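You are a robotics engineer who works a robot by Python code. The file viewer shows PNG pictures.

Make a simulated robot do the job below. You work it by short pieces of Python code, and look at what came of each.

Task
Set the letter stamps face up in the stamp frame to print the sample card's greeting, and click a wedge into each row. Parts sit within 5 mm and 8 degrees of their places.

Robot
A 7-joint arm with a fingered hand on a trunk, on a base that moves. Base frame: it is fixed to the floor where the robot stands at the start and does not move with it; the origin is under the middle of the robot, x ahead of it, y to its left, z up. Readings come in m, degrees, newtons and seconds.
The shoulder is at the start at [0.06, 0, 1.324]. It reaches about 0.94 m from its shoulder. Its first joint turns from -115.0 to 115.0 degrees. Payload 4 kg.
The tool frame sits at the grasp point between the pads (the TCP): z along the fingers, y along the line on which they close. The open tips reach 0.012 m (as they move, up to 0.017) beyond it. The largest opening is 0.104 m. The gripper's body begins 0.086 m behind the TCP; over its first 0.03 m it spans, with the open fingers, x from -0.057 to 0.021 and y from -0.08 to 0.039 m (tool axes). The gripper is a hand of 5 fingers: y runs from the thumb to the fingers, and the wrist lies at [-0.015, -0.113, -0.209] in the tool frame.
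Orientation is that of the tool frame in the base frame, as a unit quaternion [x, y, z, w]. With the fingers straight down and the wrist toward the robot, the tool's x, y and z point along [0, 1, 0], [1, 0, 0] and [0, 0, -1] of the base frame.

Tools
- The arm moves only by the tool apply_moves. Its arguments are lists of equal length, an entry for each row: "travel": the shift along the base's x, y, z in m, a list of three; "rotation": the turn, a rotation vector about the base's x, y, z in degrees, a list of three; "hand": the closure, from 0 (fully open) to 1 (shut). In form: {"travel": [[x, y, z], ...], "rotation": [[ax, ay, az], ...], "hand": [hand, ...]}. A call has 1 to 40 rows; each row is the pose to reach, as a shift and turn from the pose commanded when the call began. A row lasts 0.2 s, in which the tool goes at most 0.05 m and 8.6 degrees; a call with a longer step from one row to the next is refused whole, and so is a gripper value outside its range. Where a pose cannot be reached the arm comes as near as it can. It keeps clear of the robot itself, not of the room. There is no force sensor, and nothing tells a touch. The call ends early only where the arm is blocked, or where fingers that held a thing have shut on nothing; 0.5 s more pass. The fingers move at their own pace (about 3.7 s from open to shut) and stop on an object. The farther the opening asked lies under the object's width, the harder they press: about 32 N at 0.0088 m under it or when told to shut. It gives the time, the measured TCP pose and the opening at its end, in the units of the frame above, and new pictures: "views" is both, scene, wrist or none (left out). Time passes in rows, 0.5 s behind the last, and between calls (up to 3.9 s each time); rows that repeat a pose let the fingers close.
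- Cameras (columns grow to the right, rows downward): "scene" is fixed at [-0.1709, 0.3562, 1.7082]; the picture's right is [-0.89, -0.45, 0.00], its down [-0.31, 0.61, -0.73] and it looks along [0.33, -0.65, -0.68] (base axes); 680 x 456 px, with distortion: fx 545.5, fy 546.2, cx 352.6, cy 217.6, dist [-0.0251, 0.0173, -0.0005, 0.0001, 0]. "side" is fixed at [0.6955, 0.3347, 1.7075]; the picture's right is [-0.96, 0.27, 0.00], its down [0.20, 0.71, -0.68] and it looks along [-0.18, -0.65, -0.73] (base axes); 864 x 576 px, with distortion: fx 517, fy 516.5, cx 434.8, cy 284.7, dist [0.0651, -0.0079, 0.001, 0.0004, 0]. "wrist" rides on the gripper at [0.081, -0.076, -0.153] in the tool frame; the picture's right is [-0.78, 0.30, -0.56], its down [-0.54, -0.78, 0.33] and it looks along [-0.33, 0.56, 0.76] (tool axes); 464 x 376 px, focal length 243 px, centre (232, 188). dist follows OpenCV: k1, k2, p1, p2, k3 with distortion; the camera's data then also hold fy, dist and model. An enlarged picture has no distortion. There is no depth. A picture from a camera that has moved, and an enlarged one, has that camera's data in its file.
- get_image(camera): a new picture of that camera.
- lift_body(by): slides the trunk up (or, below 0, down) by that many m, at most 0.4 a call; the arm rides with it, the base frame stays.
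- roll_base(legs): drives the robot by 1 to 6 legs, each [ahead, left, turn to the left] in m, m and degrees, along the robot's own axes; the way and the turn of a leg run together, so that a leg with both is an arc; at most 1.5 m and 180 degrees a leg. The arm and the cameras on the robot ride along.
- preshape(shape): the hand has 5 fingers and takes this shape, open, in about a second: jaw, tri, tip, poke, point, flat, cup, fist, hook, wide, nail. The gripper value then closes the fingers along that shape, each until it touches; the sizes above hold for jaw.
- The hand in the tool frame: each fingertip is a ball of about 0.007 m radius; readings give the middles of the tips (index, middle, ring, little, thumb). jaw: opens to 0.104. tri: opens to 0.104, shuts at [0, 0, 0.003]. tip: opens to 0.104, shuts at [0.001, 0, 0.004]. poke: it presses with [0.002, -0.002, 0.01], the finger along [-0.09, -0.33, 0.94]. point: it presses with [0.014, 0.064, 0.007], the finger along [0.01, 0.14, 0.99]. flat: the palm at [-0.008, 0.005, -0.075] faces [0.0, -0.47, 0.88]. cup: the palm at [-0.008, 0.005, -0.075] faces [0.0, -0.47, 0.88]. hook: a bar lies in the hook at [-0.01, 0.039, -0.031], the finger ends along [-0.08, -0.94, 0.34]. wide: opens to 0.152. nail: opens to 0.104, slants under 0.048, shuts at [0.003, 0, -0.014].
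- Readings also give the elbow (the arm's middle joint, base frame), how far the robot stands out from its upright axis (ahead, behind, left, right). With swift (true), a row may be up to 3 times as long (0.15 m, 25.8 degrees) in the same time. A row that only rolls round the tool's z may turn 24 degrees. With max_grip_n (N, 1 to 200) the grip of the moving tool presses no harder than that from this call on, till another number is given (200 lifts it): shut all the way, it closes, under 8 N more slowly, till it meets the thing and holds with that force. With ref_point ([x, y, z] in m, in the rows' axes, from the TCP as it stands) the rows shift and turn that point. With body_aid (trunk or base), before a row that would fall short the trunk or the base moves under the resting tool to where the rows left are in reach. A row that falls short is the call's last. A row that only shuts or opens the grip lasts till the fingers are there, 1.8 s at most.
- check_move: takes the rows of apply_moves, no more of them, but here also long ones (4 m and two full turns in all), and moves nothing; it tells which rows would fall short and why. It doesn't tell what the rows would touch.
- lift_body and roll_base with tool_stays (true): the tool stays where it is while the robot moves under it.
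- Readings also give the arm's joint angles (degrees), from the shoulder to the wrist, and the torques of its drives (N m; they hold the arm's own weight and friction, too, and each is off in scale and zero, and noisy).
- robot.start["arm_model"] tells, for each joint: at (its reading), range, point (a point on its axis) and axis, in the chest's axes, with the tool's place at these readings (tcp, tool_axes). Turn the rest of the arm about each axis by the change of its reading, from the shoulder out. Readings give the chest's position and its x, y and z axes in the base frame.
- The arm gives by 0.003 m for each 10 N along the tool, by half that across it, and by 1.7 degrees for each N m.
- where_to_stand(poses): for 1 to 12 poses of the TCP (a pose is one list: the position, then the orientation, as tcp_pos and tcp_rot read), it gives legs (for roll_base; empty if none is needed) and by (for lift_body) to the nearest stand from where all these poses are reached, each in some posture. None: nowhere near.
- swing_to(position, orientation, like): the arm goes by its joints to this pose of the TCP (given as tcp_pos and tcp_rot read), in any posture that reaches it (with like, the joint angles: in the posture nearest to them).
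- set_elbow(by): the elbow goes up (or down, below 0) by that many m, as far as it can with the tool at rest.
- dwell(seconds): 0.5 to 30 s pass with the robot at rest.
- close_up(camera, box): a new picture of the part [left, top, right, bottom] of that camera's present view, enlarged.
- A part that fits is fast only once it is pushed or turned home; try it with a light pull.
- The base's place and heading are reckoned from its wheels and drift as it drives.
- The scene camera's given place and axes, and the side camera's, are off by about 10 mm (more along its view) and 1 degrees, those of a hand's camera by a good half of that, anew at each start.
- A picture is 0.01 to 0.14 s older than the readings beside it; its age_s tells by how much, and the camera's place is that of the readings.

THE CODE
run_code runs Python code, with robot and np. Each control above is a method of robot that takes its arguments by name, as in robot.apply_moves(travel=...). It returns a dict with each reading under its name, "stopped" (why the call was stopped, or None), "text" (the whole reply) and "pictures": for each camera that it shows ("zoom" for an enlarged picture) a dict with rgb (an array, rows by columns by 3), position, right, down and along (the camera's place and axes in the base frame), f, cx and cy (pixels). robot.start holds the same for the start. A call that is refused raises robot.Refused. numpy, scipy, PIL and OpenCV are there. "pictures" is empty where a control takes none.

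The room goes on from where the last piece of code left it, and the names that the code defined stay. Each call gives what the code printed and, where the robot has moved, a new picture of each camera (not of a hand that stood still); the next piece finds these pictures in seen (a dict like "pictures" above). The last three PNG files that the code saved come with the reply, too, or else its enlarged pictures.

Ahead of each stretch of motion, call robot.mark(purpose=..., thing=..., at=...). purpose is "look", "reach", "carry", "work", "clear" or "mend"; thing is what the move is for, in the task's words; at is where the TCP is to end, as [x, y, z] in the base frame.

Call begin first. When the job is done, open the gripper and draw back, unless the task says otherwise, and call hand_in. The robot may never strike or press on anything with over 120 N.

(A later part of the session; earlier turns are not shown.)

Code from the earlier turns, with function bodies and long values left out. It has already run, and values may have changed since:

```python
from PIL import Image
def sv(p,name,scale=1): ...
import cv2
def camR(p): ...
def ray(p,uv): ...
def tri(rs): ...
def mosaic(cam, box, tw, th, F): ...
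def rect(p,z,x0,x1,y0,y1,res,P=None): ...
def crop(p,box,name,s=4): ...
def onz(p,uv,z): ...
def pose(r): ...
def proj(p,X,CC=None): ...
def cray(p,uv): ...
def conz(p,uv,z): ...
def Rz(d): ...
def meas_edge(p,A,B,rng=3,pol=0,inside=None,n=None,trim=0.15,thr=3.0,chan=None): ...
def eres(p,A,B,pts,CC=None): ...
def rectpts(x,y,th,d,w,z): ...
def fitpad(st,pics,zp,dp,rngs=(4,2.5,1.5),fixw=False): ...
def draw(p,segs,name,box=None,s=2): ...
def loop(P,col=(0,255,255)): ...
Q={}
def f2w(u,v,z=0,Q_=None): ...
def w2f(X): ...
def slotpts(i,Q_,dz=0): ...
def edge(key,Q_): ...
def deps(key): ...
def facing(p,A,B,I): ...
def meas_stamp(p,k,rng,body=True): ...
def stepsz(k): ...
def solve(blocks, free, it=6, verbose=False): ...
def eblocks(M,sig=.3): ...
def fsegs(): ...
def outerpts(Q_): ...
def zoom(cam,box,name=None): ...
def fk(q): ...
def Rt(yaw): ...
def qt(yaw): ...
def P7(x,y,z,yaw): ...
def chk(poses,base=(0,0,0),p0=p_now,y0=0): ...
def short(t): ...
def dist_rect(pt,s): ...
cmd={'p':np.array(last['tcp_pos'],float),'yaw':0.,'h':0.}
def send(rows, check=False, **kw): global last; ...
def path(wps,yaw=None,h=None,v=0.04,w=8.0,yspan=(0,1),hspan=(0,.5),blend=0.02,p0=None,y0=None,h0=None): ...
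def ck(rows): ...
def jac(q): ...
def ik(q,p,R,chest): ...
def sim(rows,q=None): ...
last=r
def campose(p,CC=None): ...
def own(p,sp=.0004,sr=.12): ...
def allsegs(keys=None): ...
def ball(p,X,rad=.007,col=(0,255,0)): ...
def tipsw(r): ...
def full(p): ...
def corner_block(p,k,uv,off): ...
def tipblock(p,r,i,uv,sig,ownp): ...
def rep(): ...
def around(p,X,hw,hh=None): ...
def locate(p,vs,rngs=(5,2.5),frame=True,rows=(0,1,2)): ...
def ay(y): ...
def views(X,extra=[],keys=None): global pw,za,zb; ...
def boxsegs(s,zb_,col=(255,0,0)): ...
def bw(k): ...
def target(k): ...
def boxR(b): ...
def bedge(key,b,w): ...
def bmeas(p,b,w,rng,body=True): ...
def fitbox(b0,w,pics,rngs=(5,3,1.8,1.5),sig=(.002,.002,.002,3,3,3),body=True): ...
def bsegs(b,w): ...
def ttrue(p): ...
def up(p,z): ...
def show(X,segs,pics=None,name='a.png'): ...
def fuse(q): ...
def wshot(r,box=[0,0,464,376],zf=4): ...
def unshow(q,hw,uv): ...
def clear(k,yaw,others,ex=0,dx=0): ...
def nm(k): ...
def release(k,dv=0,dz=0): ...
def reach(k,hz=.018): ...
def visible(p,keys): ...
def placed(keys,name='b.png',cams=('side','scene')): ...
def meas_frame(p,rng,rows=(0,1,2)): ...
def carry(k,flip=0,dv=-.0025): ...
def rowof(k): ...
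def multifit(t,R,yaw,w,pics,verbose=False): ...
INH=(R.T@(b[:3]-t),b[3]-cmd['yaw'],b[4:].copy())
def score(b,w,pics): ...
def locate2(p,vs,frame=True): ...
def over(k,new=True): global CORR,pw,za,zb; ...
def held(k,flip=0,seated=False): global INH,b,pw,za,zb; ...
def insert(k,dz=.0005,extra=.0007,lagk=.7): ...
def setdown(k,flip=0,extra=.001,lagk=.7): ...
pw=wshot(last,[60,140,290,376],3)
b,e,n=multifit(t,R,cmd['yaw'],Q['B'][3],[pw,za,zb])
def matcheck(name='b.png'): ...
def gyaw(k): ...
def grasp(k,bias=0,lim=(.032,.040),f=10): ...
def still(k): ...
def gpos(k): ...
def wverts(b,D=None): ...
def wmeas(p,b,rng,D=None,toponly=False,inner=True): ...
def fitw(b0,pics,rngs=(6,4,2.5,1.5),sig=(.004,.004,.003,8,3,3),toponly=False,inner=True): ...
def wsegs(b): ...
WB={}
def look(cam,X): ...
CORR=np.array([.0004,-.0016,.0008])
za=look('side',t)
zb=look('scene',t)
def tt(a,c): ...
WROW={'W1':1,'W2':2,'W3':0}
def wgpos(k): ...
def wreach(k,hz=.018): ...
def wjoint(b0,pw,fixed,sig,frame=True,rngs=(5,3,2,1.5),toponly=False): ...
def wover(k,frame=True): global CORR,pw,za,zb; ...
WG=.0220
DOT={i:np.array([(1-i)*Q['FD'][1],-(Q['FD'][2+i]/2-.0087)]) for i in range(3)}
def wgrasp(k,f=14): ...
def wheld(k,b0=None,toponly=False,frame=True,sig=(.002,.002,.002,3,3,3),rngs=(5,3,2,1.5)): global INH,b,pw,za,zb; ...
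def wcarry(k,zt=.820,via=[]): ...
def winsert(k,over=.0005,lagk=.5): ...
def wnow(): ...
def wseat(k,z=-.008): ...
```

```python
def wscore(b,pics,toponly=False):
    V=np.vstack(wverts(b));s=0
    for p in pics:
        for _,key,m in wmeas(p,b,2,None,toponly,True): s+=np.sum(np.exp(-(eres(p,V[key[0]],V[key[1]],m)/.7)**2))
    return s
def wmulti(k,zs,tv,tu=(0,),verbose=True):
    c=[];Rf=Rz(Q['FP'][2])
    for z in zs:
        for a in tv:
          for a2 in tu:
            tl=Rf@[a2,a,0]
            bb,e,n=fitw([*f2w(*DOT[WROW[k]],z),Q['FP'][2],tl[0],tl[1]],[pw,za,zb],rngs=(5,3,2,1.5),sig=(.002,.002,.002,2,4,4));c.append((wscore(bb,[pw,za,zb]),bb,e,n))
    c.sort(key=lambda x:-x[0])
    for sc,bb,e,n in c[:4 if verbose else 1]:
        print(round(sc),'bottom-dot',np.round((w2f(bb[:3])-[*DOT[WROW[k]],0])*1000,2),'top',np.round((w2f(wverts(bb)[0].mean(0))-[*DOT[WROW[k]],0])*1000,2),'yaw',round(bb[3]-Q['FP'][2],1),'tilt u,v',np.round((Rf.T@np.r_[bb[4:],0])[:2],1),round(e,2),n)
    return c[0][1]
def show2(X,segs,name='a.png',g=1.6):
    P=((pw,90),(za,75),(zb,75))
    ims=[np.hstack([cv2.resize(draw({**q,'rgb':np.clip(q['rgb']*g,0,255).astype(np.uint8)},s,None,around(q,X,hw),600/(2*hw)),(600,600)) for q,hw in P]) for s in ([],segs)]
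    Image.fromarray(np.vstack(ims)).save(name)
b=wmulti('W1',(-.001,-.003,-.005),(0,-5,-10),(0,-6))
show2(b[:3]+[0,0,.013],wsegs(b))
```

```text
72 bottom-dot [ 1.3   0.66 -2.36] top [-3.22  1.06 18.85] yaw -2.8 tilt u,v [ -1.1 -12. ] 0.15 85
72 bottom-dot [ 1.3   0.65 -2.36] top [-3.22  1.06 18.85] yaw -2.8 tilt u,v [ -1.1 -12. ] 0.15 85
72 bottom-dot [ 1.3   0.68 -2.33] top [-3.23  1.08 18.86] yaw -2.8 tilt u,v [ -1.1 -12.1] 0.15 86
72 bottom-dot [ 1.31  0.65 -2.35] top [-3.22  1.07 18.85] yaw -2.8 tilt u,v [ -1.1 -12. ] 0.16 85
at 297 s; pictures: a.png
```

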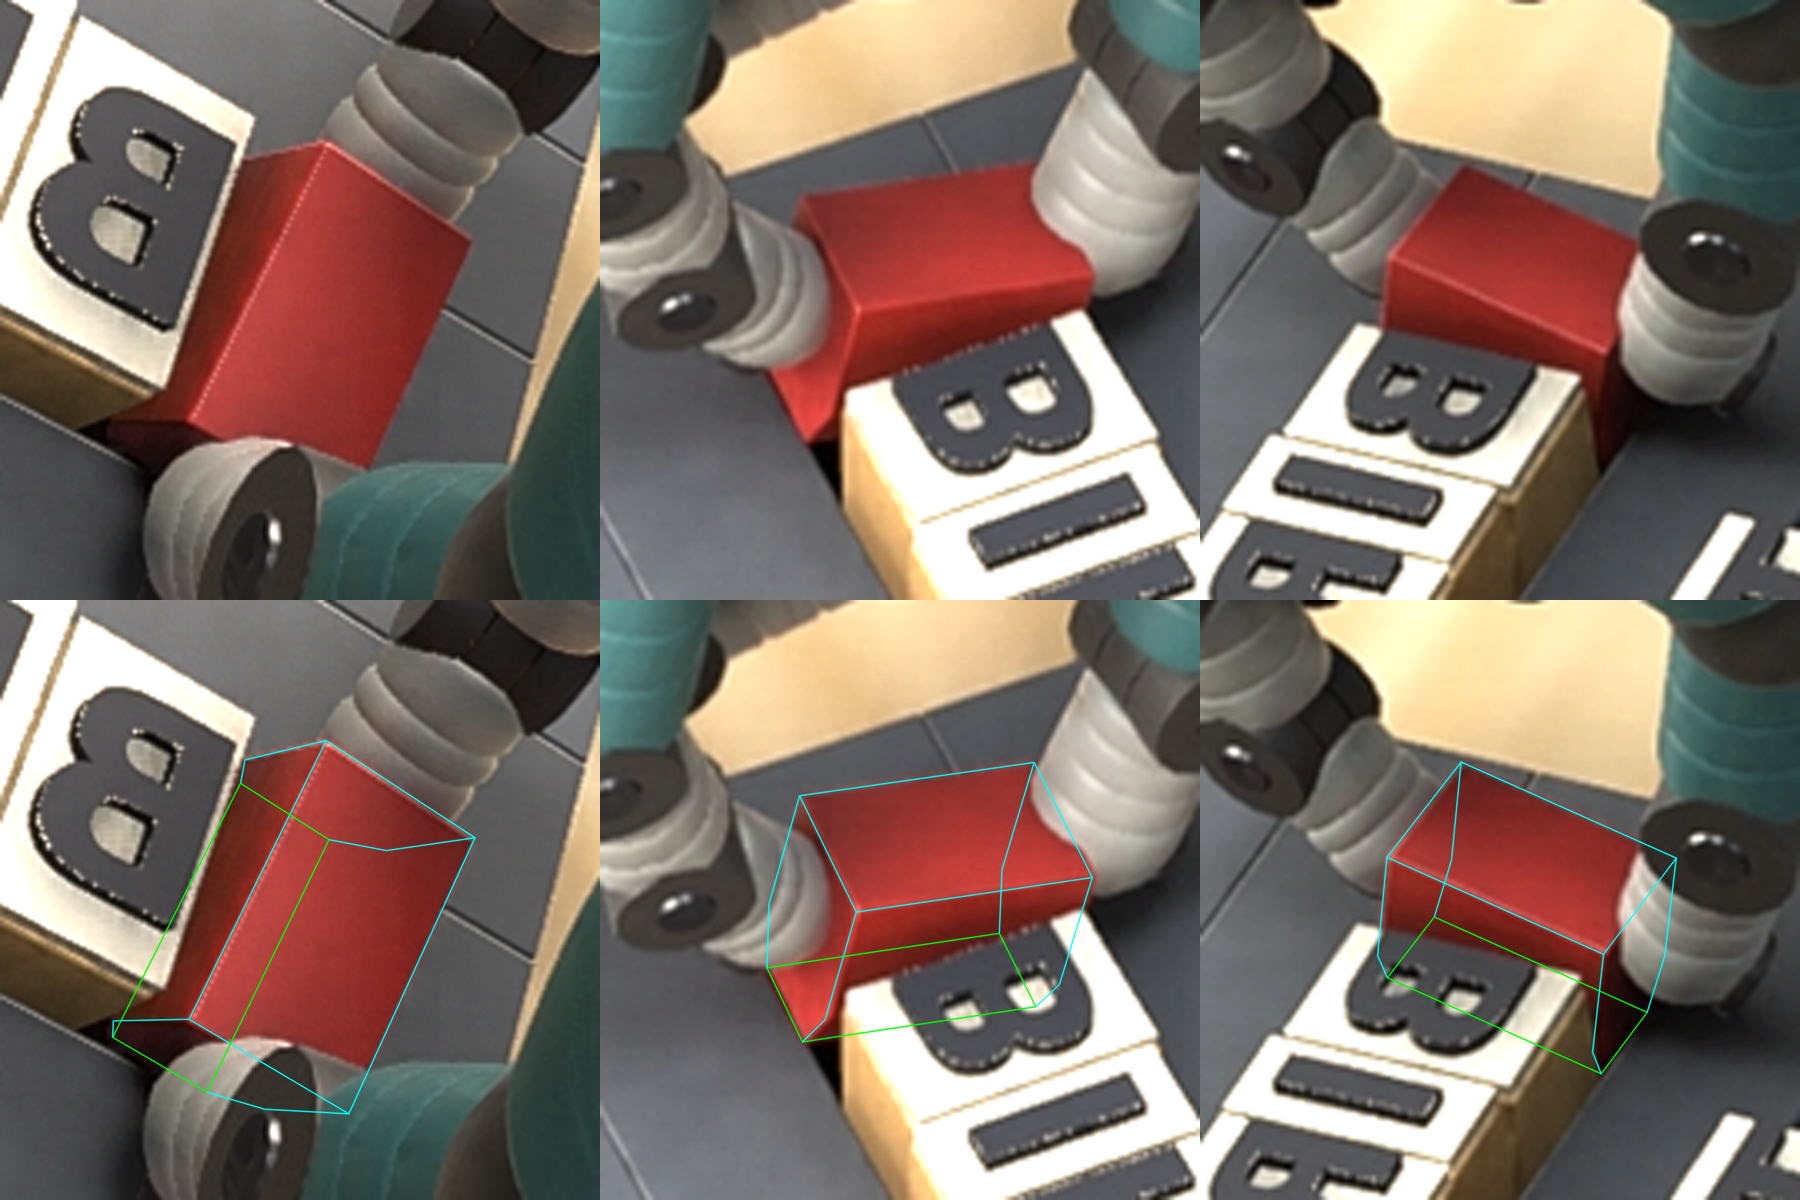

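```python
Rf=Rz(Q['FP'][2]);p0=cmd['p'].copy();p1=up(p0+Rf@[-.0009,0,0],.7962)
robot.mark(purpose='mend',thing='wedge',at=[float(x) for x in p1])
send([(up(p0,.7905),cmd['yaw'],1),(up(p1,.7945),cmd['yaw'],1),(p1,cmd['yaw'],1)])
wheld('W1');b=wmulti('W1',(.002,0),(2,-3,-8));show2(b[:3]+[0,0,.013],wsegs(b)+fsegs())
```

```text
t 297.7 tcp [ 0.4853 -0.4143  0.7964] err mm [-0.4  0.3  0.2] rot err [-0.02  0.32 -0.09] open 0.0223 tips [0.0008 0.0178 0.0043] [ 0.001  -0.0169  0.001 ] q [20.5, 92.3, -8.1, 114.9, -24.6, -64.8, -5.7] 
W1 own [ 1.   0.1  0.9 -2.2  2.2 -2.4] fit 0.15 [47, 29, 27, 87] | bottom-dot mm [1.15 1.25 1.38] top [ 0.59  1.41 23.05] yaw -2.89 tilt u,v [-0.42 -1.48] | in hand [ 1.6  2.3 21.4] true-cmd [1.  0.4 0.8] tq [0.75, -19.25, 0.31, 5.18, -0.13, -0.58, -0.17]
80 bottom-dot [1.27 1.2  1.36] top [ 0.54  1.4  23.03] yaw -2.6 tilt u,v [-0.5 -1.9] 0.22 105
79 bottom-dot [1.18 1.24 1.38] top [ 0.57  1.41 23.05] yaw -2.8 tilt u,v [-0.4 -1.6] 0.21 105
79 bottom-dot [1.16 1.25 1.37] top [ 0.6   1.41 23.05] yaw -2.9 tilt u,v [-0.4 -1.5] 0.21 104
79 bottom-dot [1.21 1.23 1.38] top [ 0.54  1.42 23.05] yaw -2.7 tilt u,v [-0.5 -1.8] 0.21 105
at 298 s; pictures: scene, wrist, side, a.png
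```

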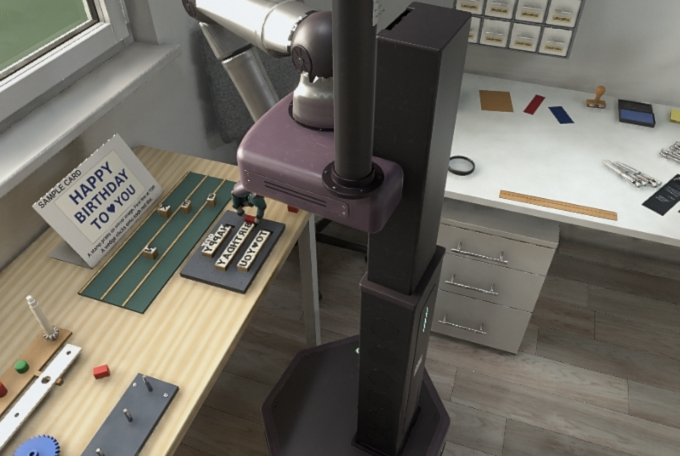

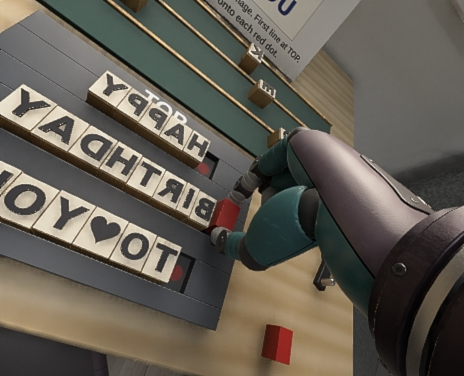

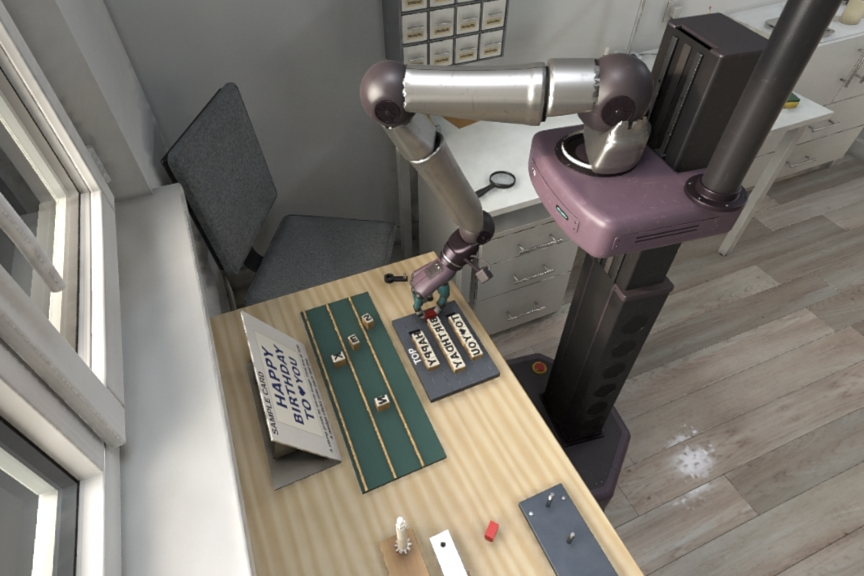

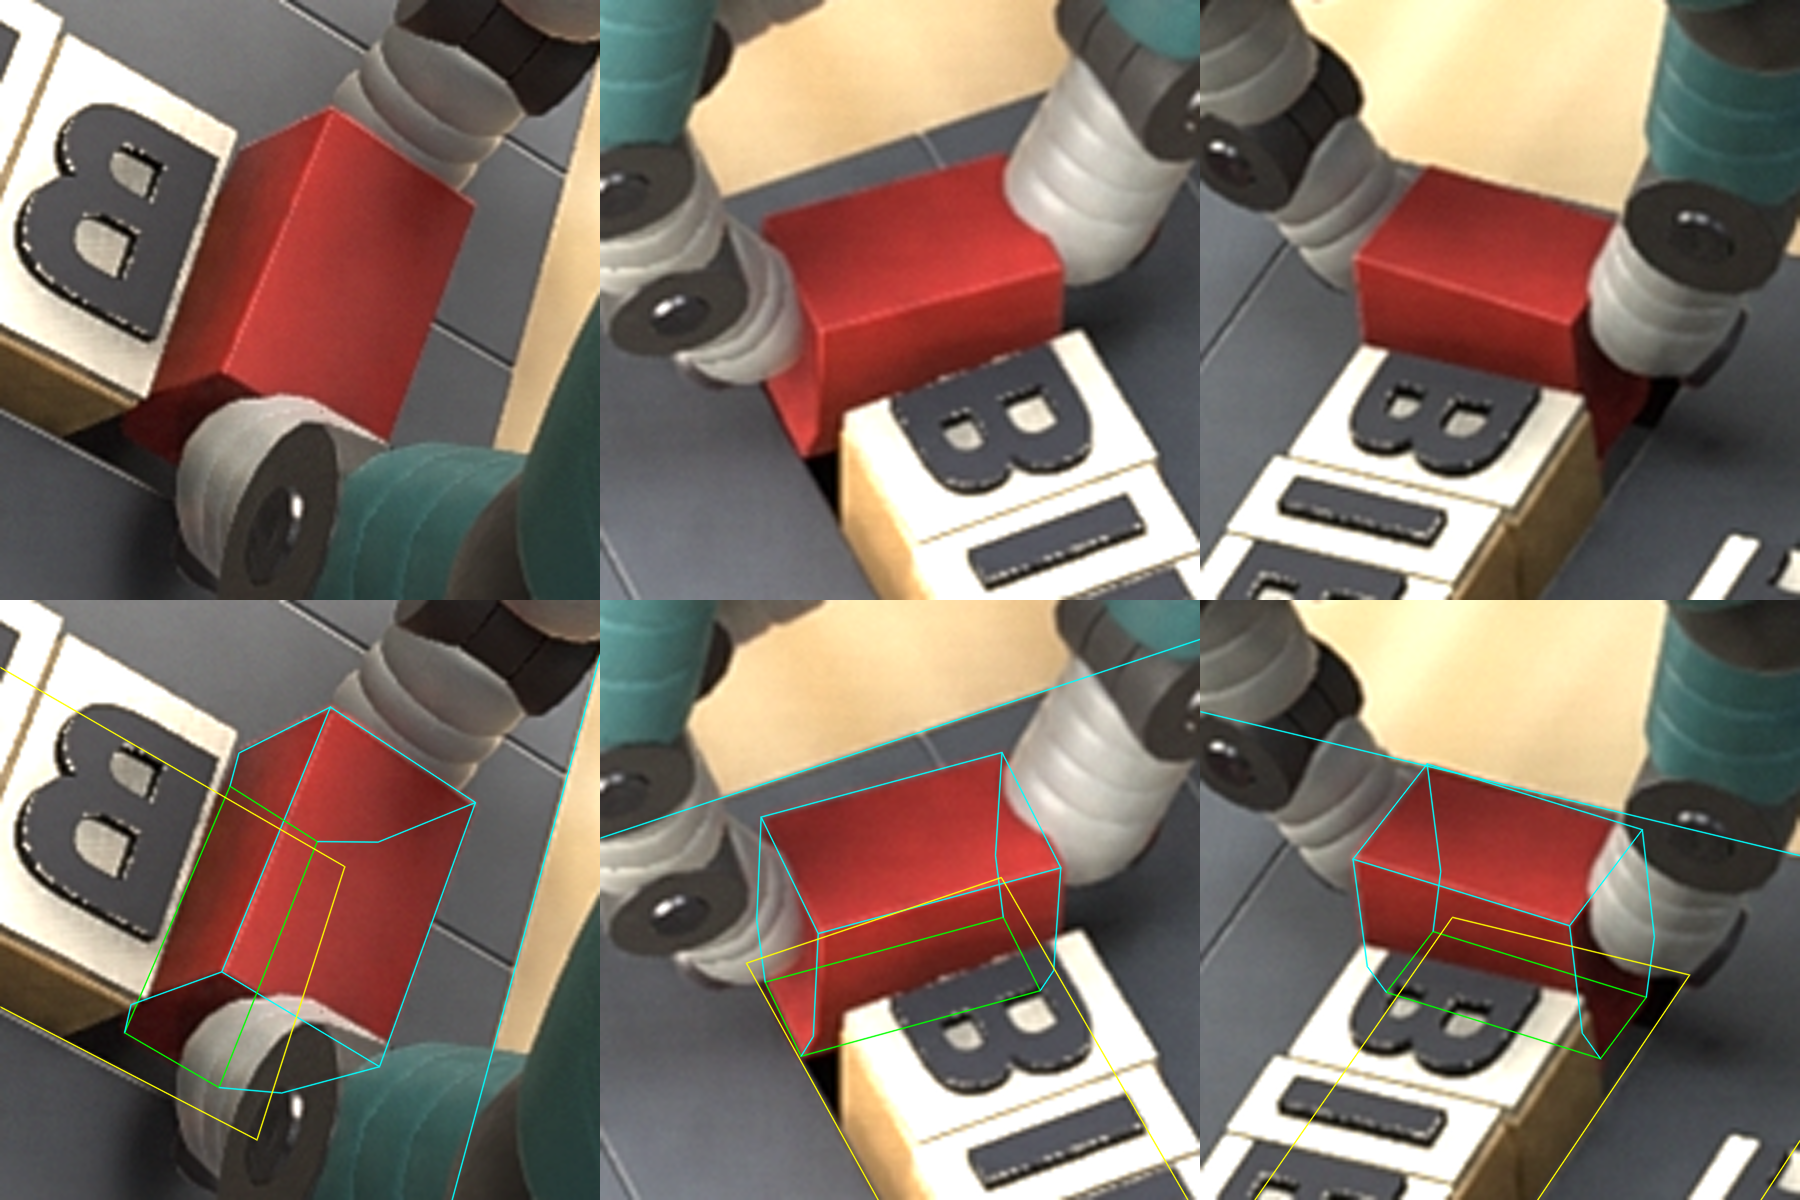

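```python
p0=cmd['p'].copy();y=cmd['yaw']+2.7
robot.mark(purpose='carry',thing='wedge',at=[float(x) for x in f2w(*DOT[1],.0128)])
send([(p0+Rf@np.array(d),y,1) for d in [(-.0014,-.0005,0),(-.0014,-.0005,-.0006),(-.0014,-.0005,-.002),(-.0014,-.0005,-.0045)]])
wheld('W1');b=wmulti('W1',(-.003,-.001),(2,-3,-8),verbose=False);show2(b[:3]+[0,0,.013],wsegs(b)+fsegs())
```

```text
t 298.8 tcp [ 0.485  -0.4154  0.7953] err mm [ 0.6 -0.1  3.6] rot err [ 0.14  0.34 -0.35] open 0.0226 tips [0.0004 0.0187 0.0043] [ 0.001  -0.0169  0.001 ] q [20.4, 92.6, -9.1, 114.2, -27.1, -64.6, -5.8] 
W1 own [-0.  -0.1  0.6 -2.8  2.  -2.1] fit 0.15 [52, 28, 26, 97] | bottom-dot mm [-1.48  0.46  0.62] top [-1.22  0.62 22.3 ] yaw -2.02 tilt u,v [-0.41  0.7 ] | in hand [ 1.6  1.8 20.3] true-cmd [ 0.5 -0.   3.5] tq [1.18, -16.29, 0.45, 3.89, 0.04, 0.02, -0.24]
83 bottom-dot [-1.44  0.45  0.6 ] top [-1.24  0.61 22.28] yaw -1.9 tilt u,v [-0.4  0.5] 0.23 107
at 299 s; pictures: scene, wrist, side, a.png
```

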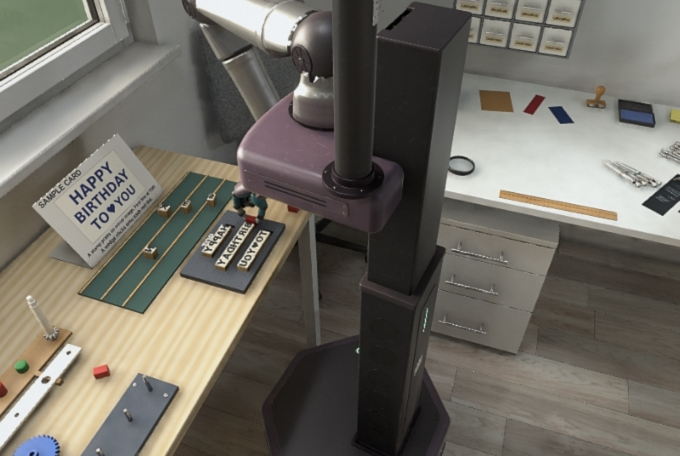

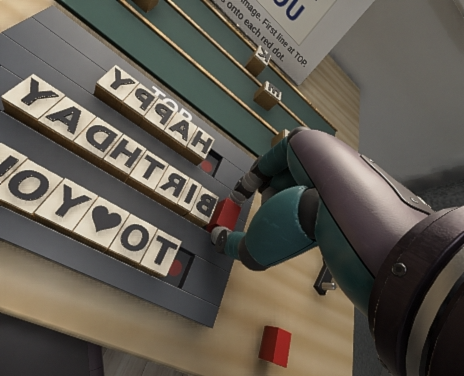

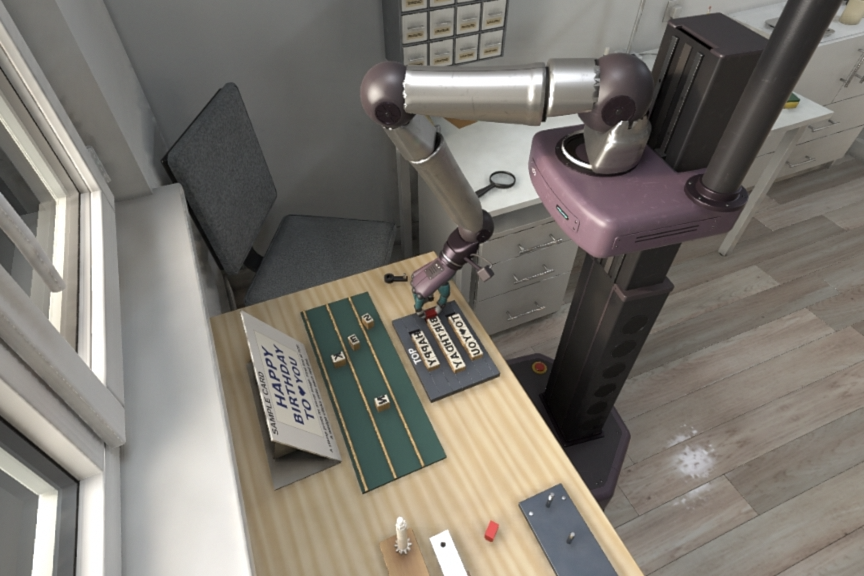

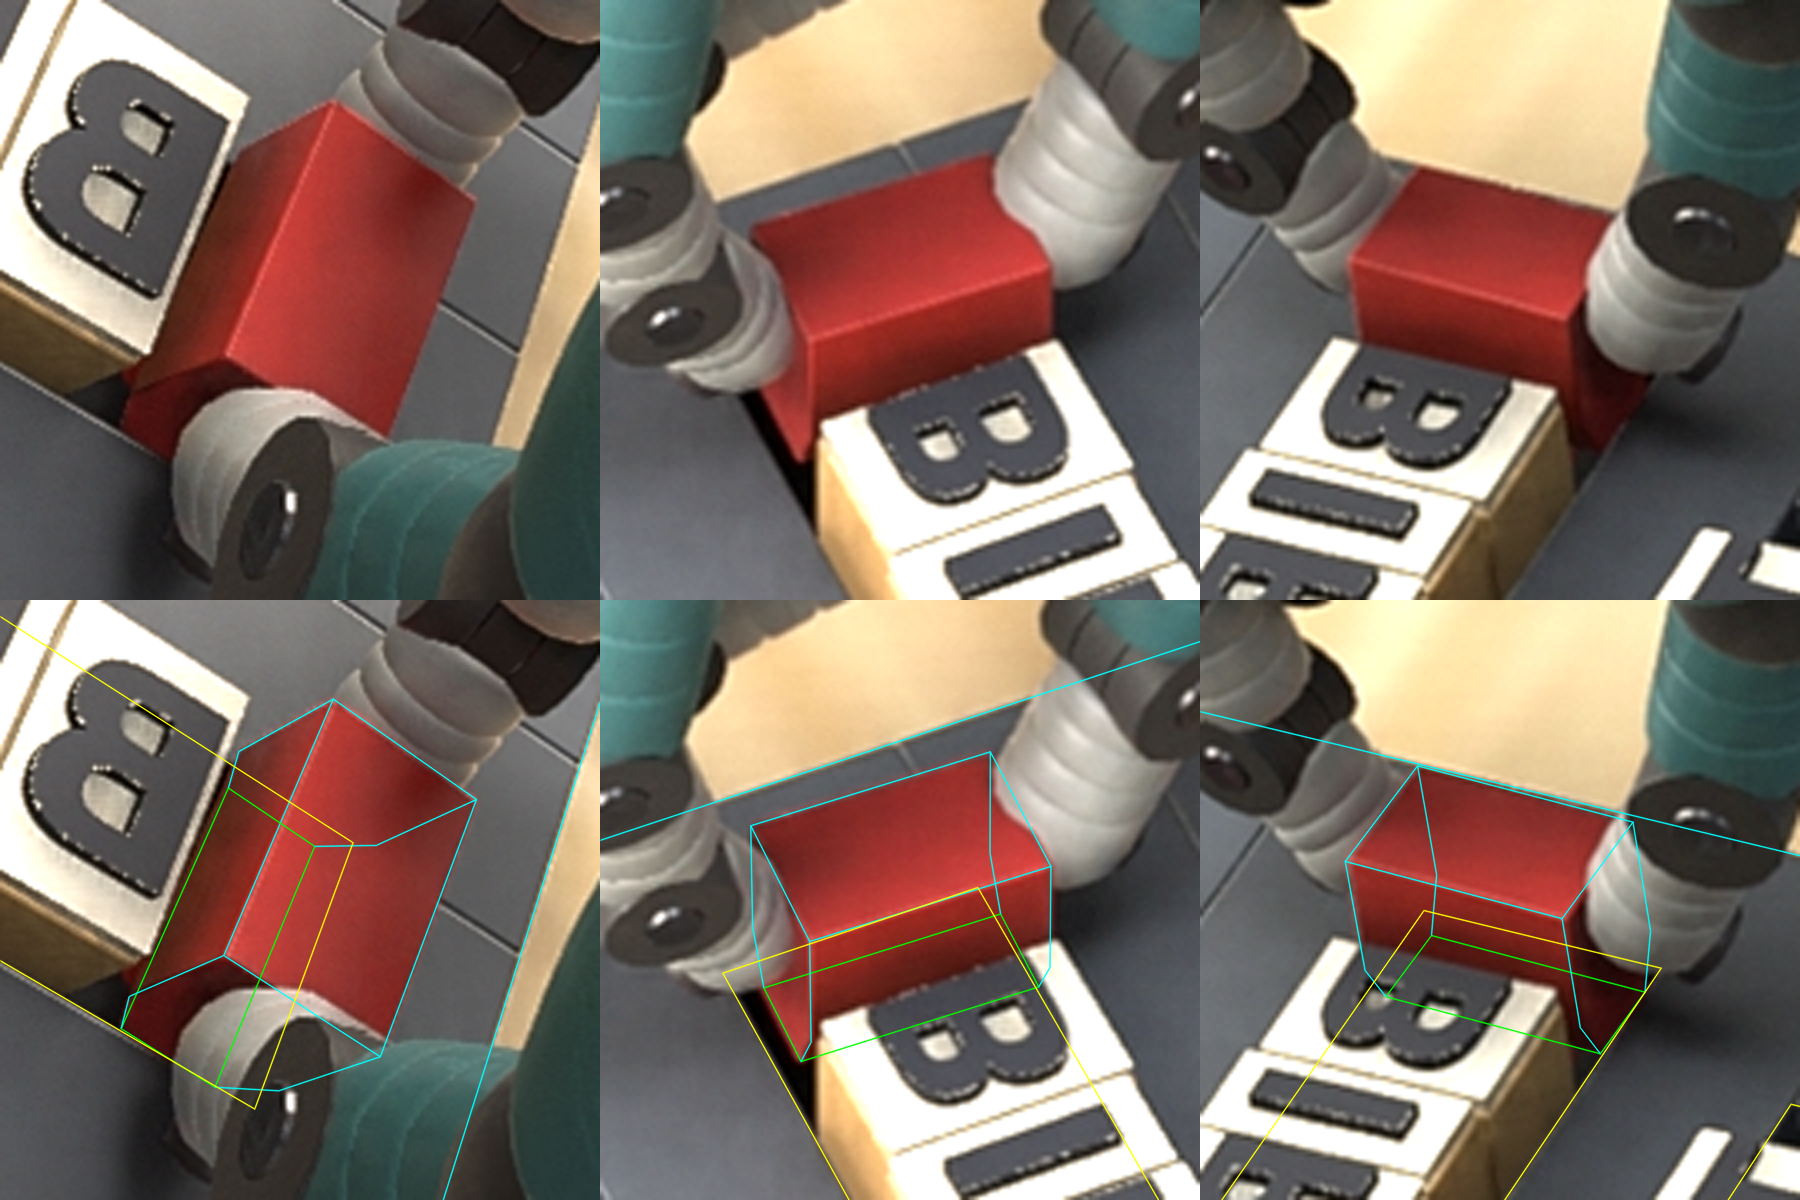

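```python
p0=cmd['p'].copy();y=cmd['yaw']
robot.mark(purpose='mend',thing='wedge',at=[float(x) for x in p0+Rf@[.001,0,-.0005]])
send([(p0+Rf@np.array(d),y,1) for d in [(.0003,0,.0025),(.001,0,.0033),(.001,0,.0028),(.001,0,.0015),(.001,0,-.0005)]])
wheld('W1');b=wmulti('W1',(-.003,-.001),(2,-3,-8),verbose=False);show2(b[:3]+[0,0,.013],wsegs(b)+fsegs())
```

```text
t 300.1 tcp [ 0.4858 -0.4154  0.7934] err mm [ 0.4 -0.2  2.2] rot err [ 0.14  0.34 -0.35] open 0.0217 tips [0.0004 0.0187 0.0043] [ 0.0006 -0.0172  0.0021] q [20.4, 92.8, -9.1, 113.8, -27.1, -64.4, -5.8] 
W1 own [-0.2 -0.4  0.5 -2.9  2.  -2.1] fit 0.14 [47, 27, 22, 94] | bottom-dot mm [-0.04 -0.94 -2.15] top [-0.43 -0.78 19.52] yaw -0.43 tilt u,v [-0.45 -1.02] | in hand [ 0.9  2.2 21.1] true-cmd [ 0.6 -0.8  2. ] tq [1.26, -18.52, 0.47, 4.52, -0.08, -0.56, -0.15]
78 bottom-dot [-0.03 -0.94 -2.15] top [-0.43 -0.78 19.52] yaw -0.4 tilt u,v [-0.4 -1. ] 0.2 96
at 300 s; pictures: scene, wrist, side, a.png
```

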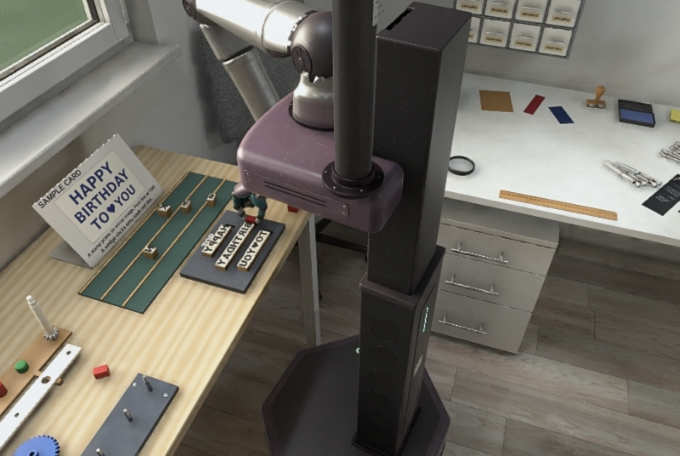

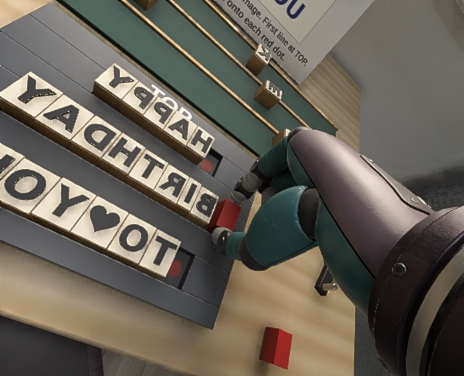

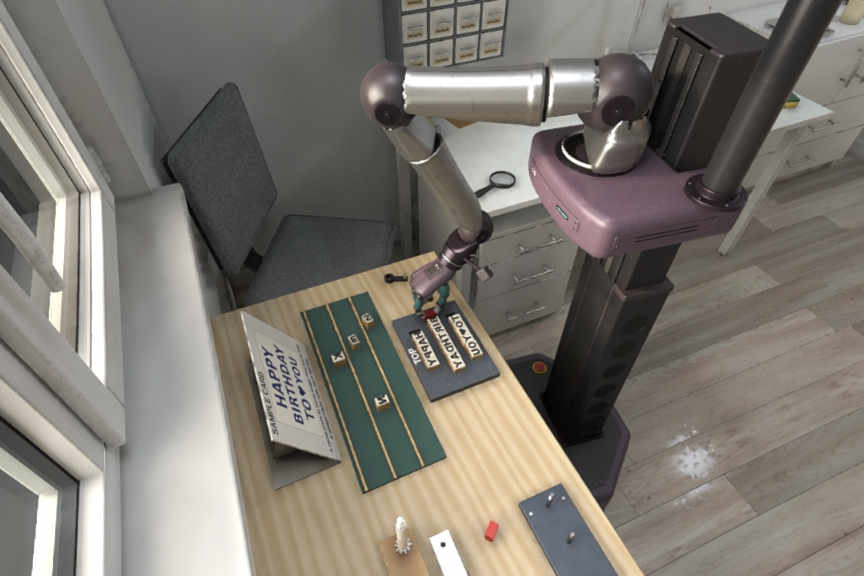

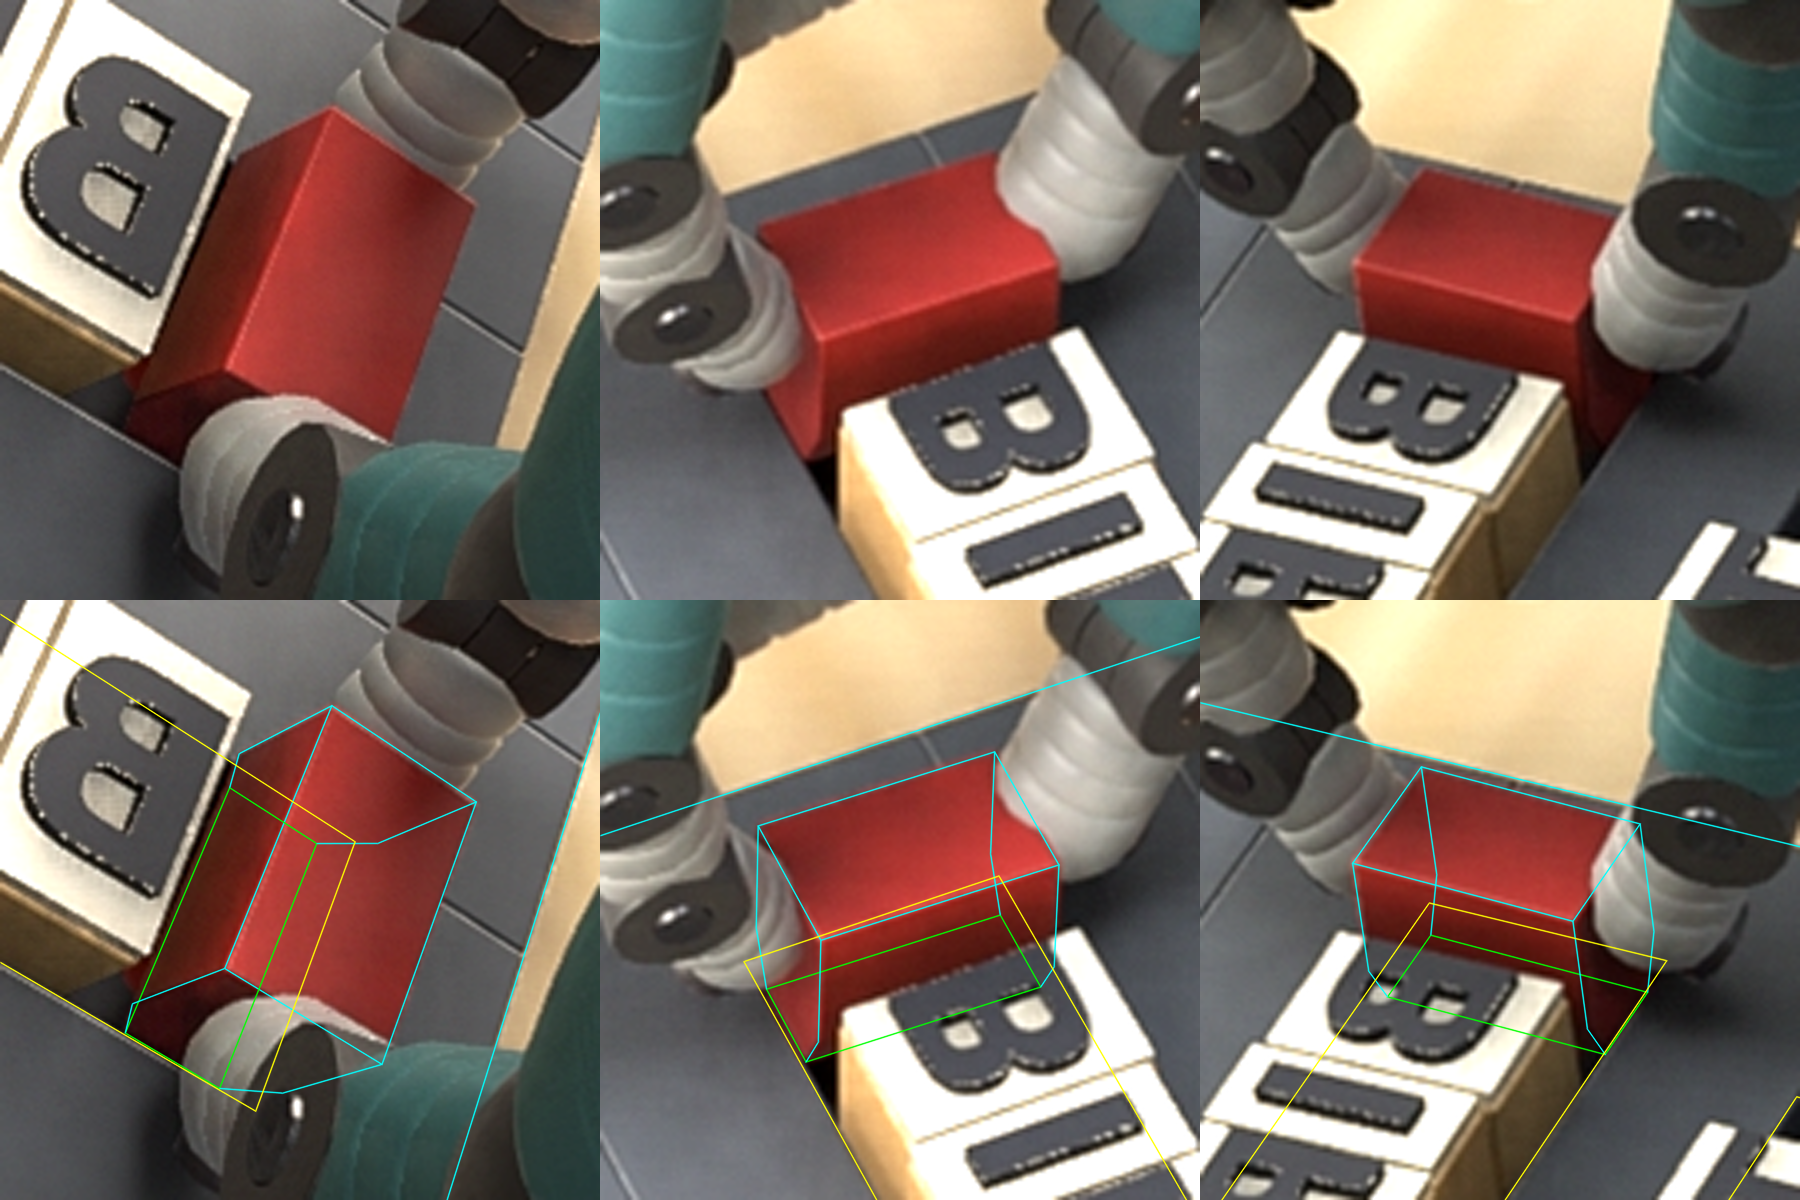

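```python
p0=cmd['p'].copy();y=cmd['yaw']+.3
robot.mark(purpose='work',thing='wedge',at=[float(x) for x in p0+Rf@[0,.001,-.0055]])
send([(p0+Rf@np.array(d),y,1) for d in [(0,.0011,-.001),(0,.0011,-.0035),(0,.001,-.006),(0,.001,-.0085)]])
wheld('W1',wseat('W1'),toponly=True);b=wmulti('W1',(-.008,-.006),(2,-3),verbose=False);show2(b[:3]+[0,0,.018],wsegs(b)+fsegs())
```

```text
t 301.5 tcp [ 0.4866 -0.4139  0.7869] err mm [1.4 0.3 4.2] rot err [ 0.1  -0.24 -0.17] open 0.0217 tips [0.     0.0169 0.0046] [ 0.0006 -0.0172  0.0021] q [20.5, 94.1, -9.0, 112.7, -27.3, -65.1, -6.1] 
W1 own [-0.8 -0.3  0.5 -2.   2.9 -3. ] fit 0.1 [36, 22, 20, 88] | bottom-dot mm [-0.24 -0.09 -8.24] top [-1.01  0.29 13.42] yaw 0.3 tilt u,v [-0.99 -2.04] | in hand [ 0.5  2.1 21.3] true-cmd [ 0.3 -0.6  4.6] tq [1.16, -14.87, 0.8, 4.17, -0.18, 0.36, -0.27]
61 bottom-dot [-1.25  0.22 -7.86] top [-0.87  0.52 13.82] yaw -1.2 tilt u,v [-0.8  1. ] 0.23 78
at 302 s; pictures: scene, wrist, side, a.png
```

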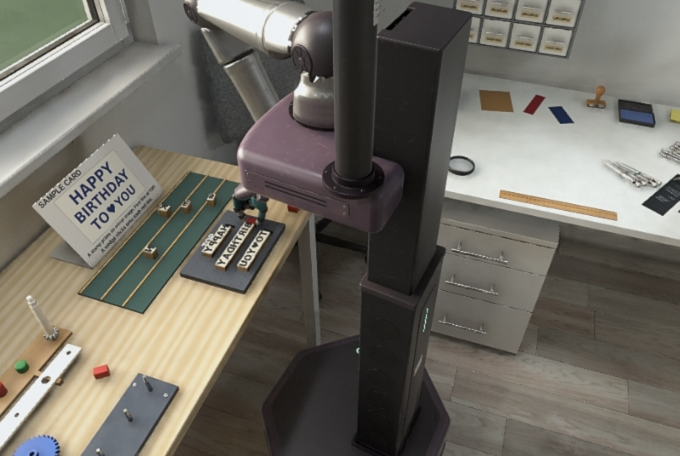

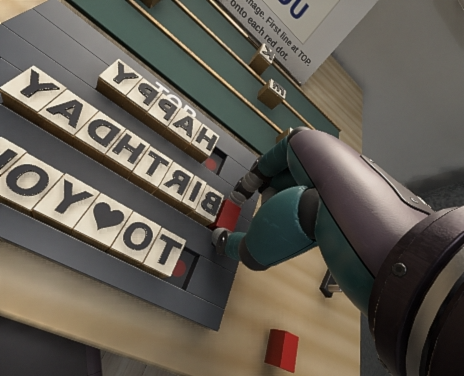

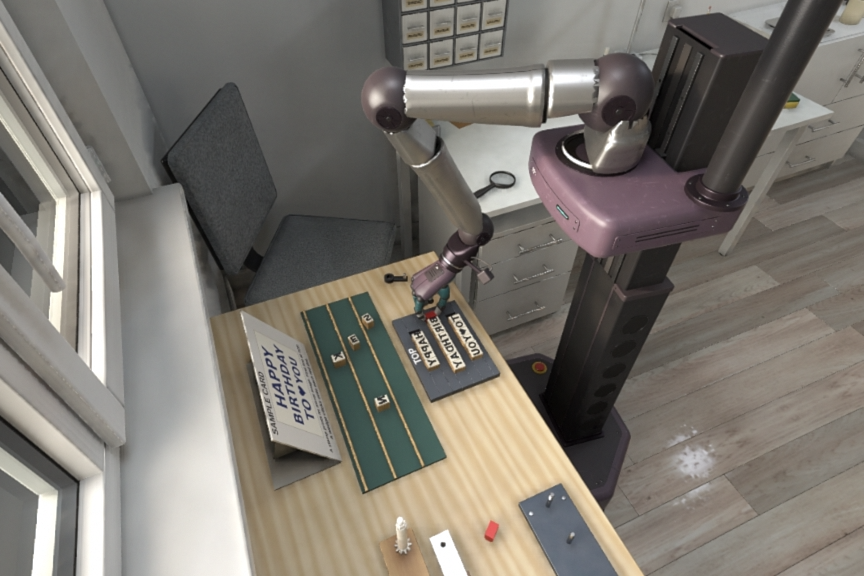

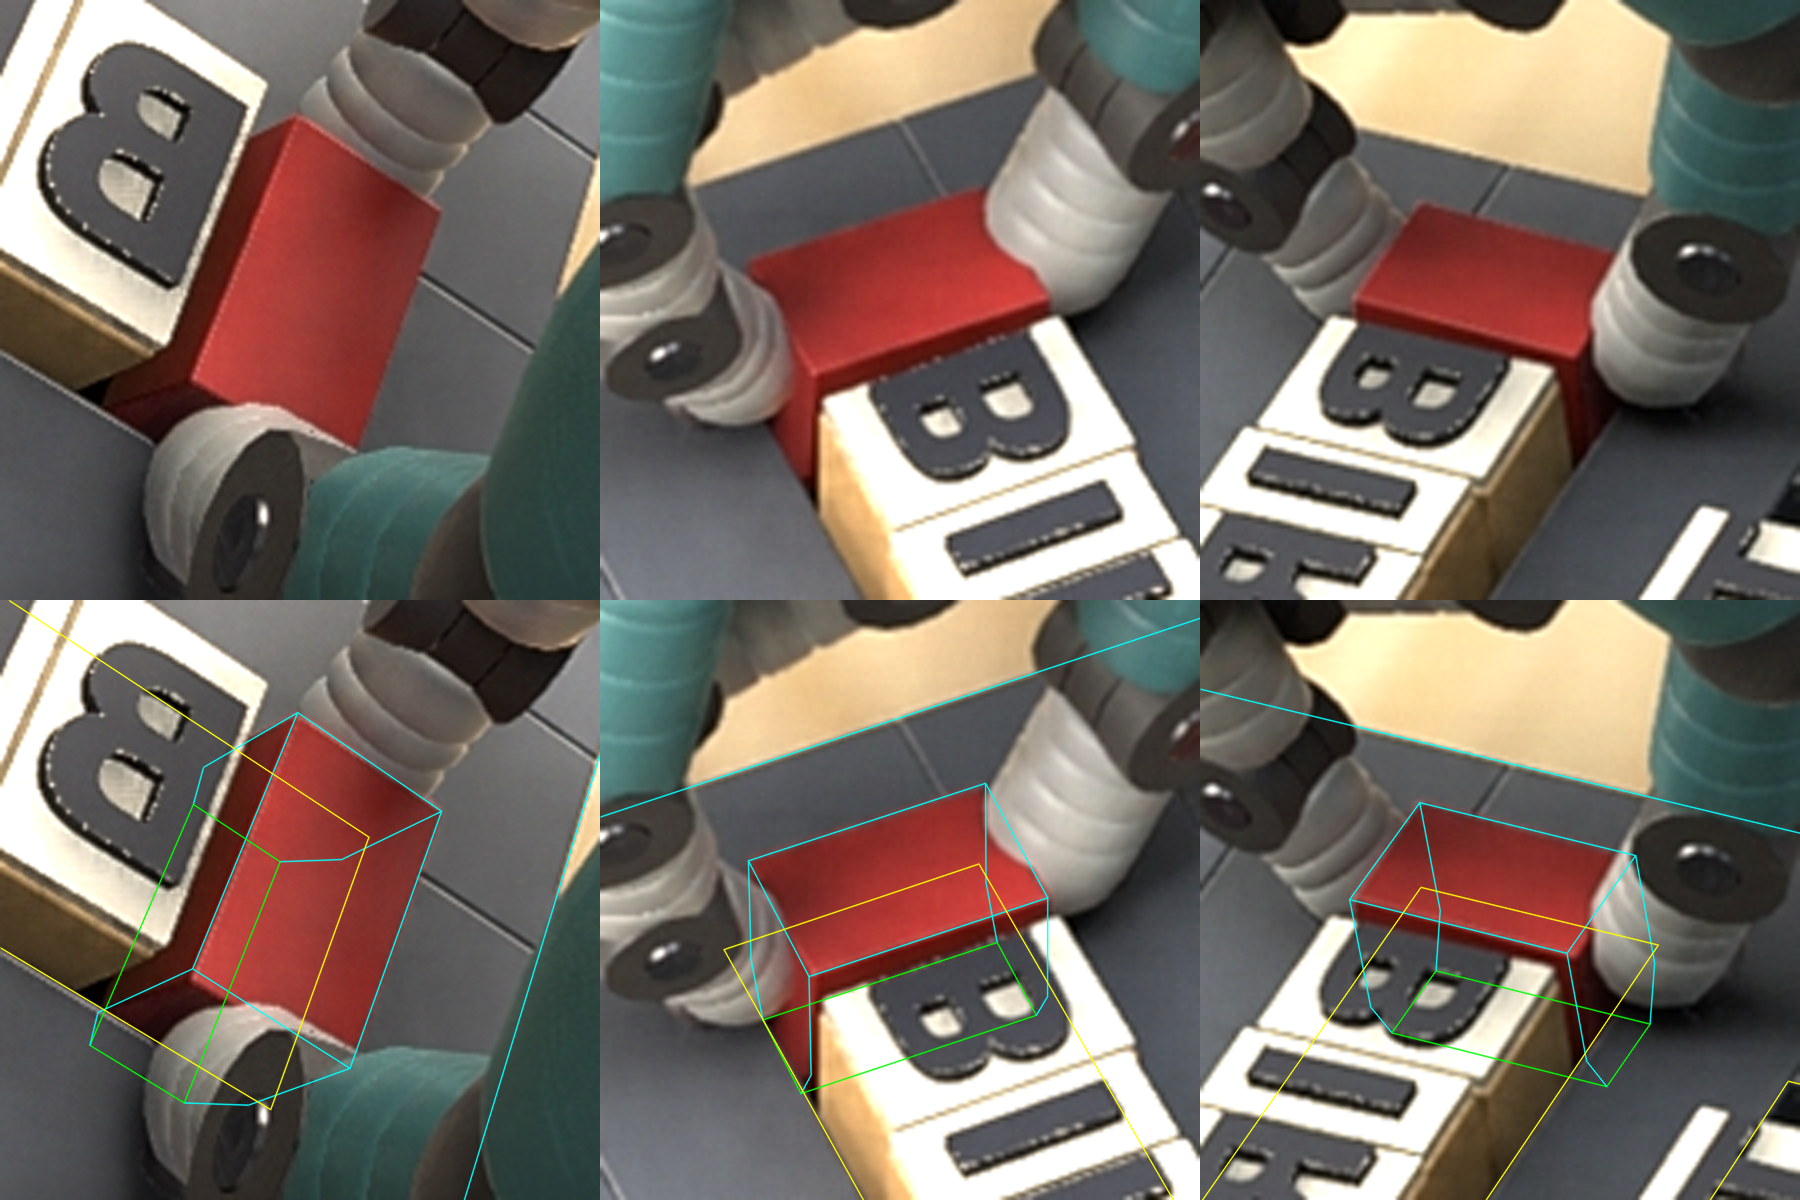

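```python
p0=cmd['p'].copy()
robot.mark(purpose='work',thing='wedge',at=[float(x) for x in up(p0,.7886)])
send([(up(p0,z),cmd['yaw'],1) for z in (.7865,.7886)])
wheld('W1',wseat('W1'),toponly=True);show2(b[:3]+[0,0,.018],wsegs(b)+fsegs())
```

```text
t 302.5 tcp [ 0.4848 -0.4157  0.7887] err mm [-0.4 -1.5  0.1] rot err [ 0.24  0.1  -0.17] open 0.0213 tips [0.0003 0.0183 0.0038] [-0.0009 -0.017   0.0024] q [20.5, 93.7, -9.1, 113.2, -27.4, -65.0, -6.1] 
W1 own [-0.1 -0.1  0.7 -2.8  2.4 -1.7] fit 0.14 [35, 23, 20, 95] | bottom-dot mm [-0.38 -0.4  -6.55] top [-1.04 -0.07 15.12] yaw 1.93 tilt u,v [-0.86 -1.74] | in hand [ 0.   2.7 21.5] true-cmd [-0.4 -0.5  0.6] tq [1.74, -18.58, -0.53, 6.2, 0.03, -0.38, -0.21]
at 303 s; pictures: scene, wrist, side, a.png
```

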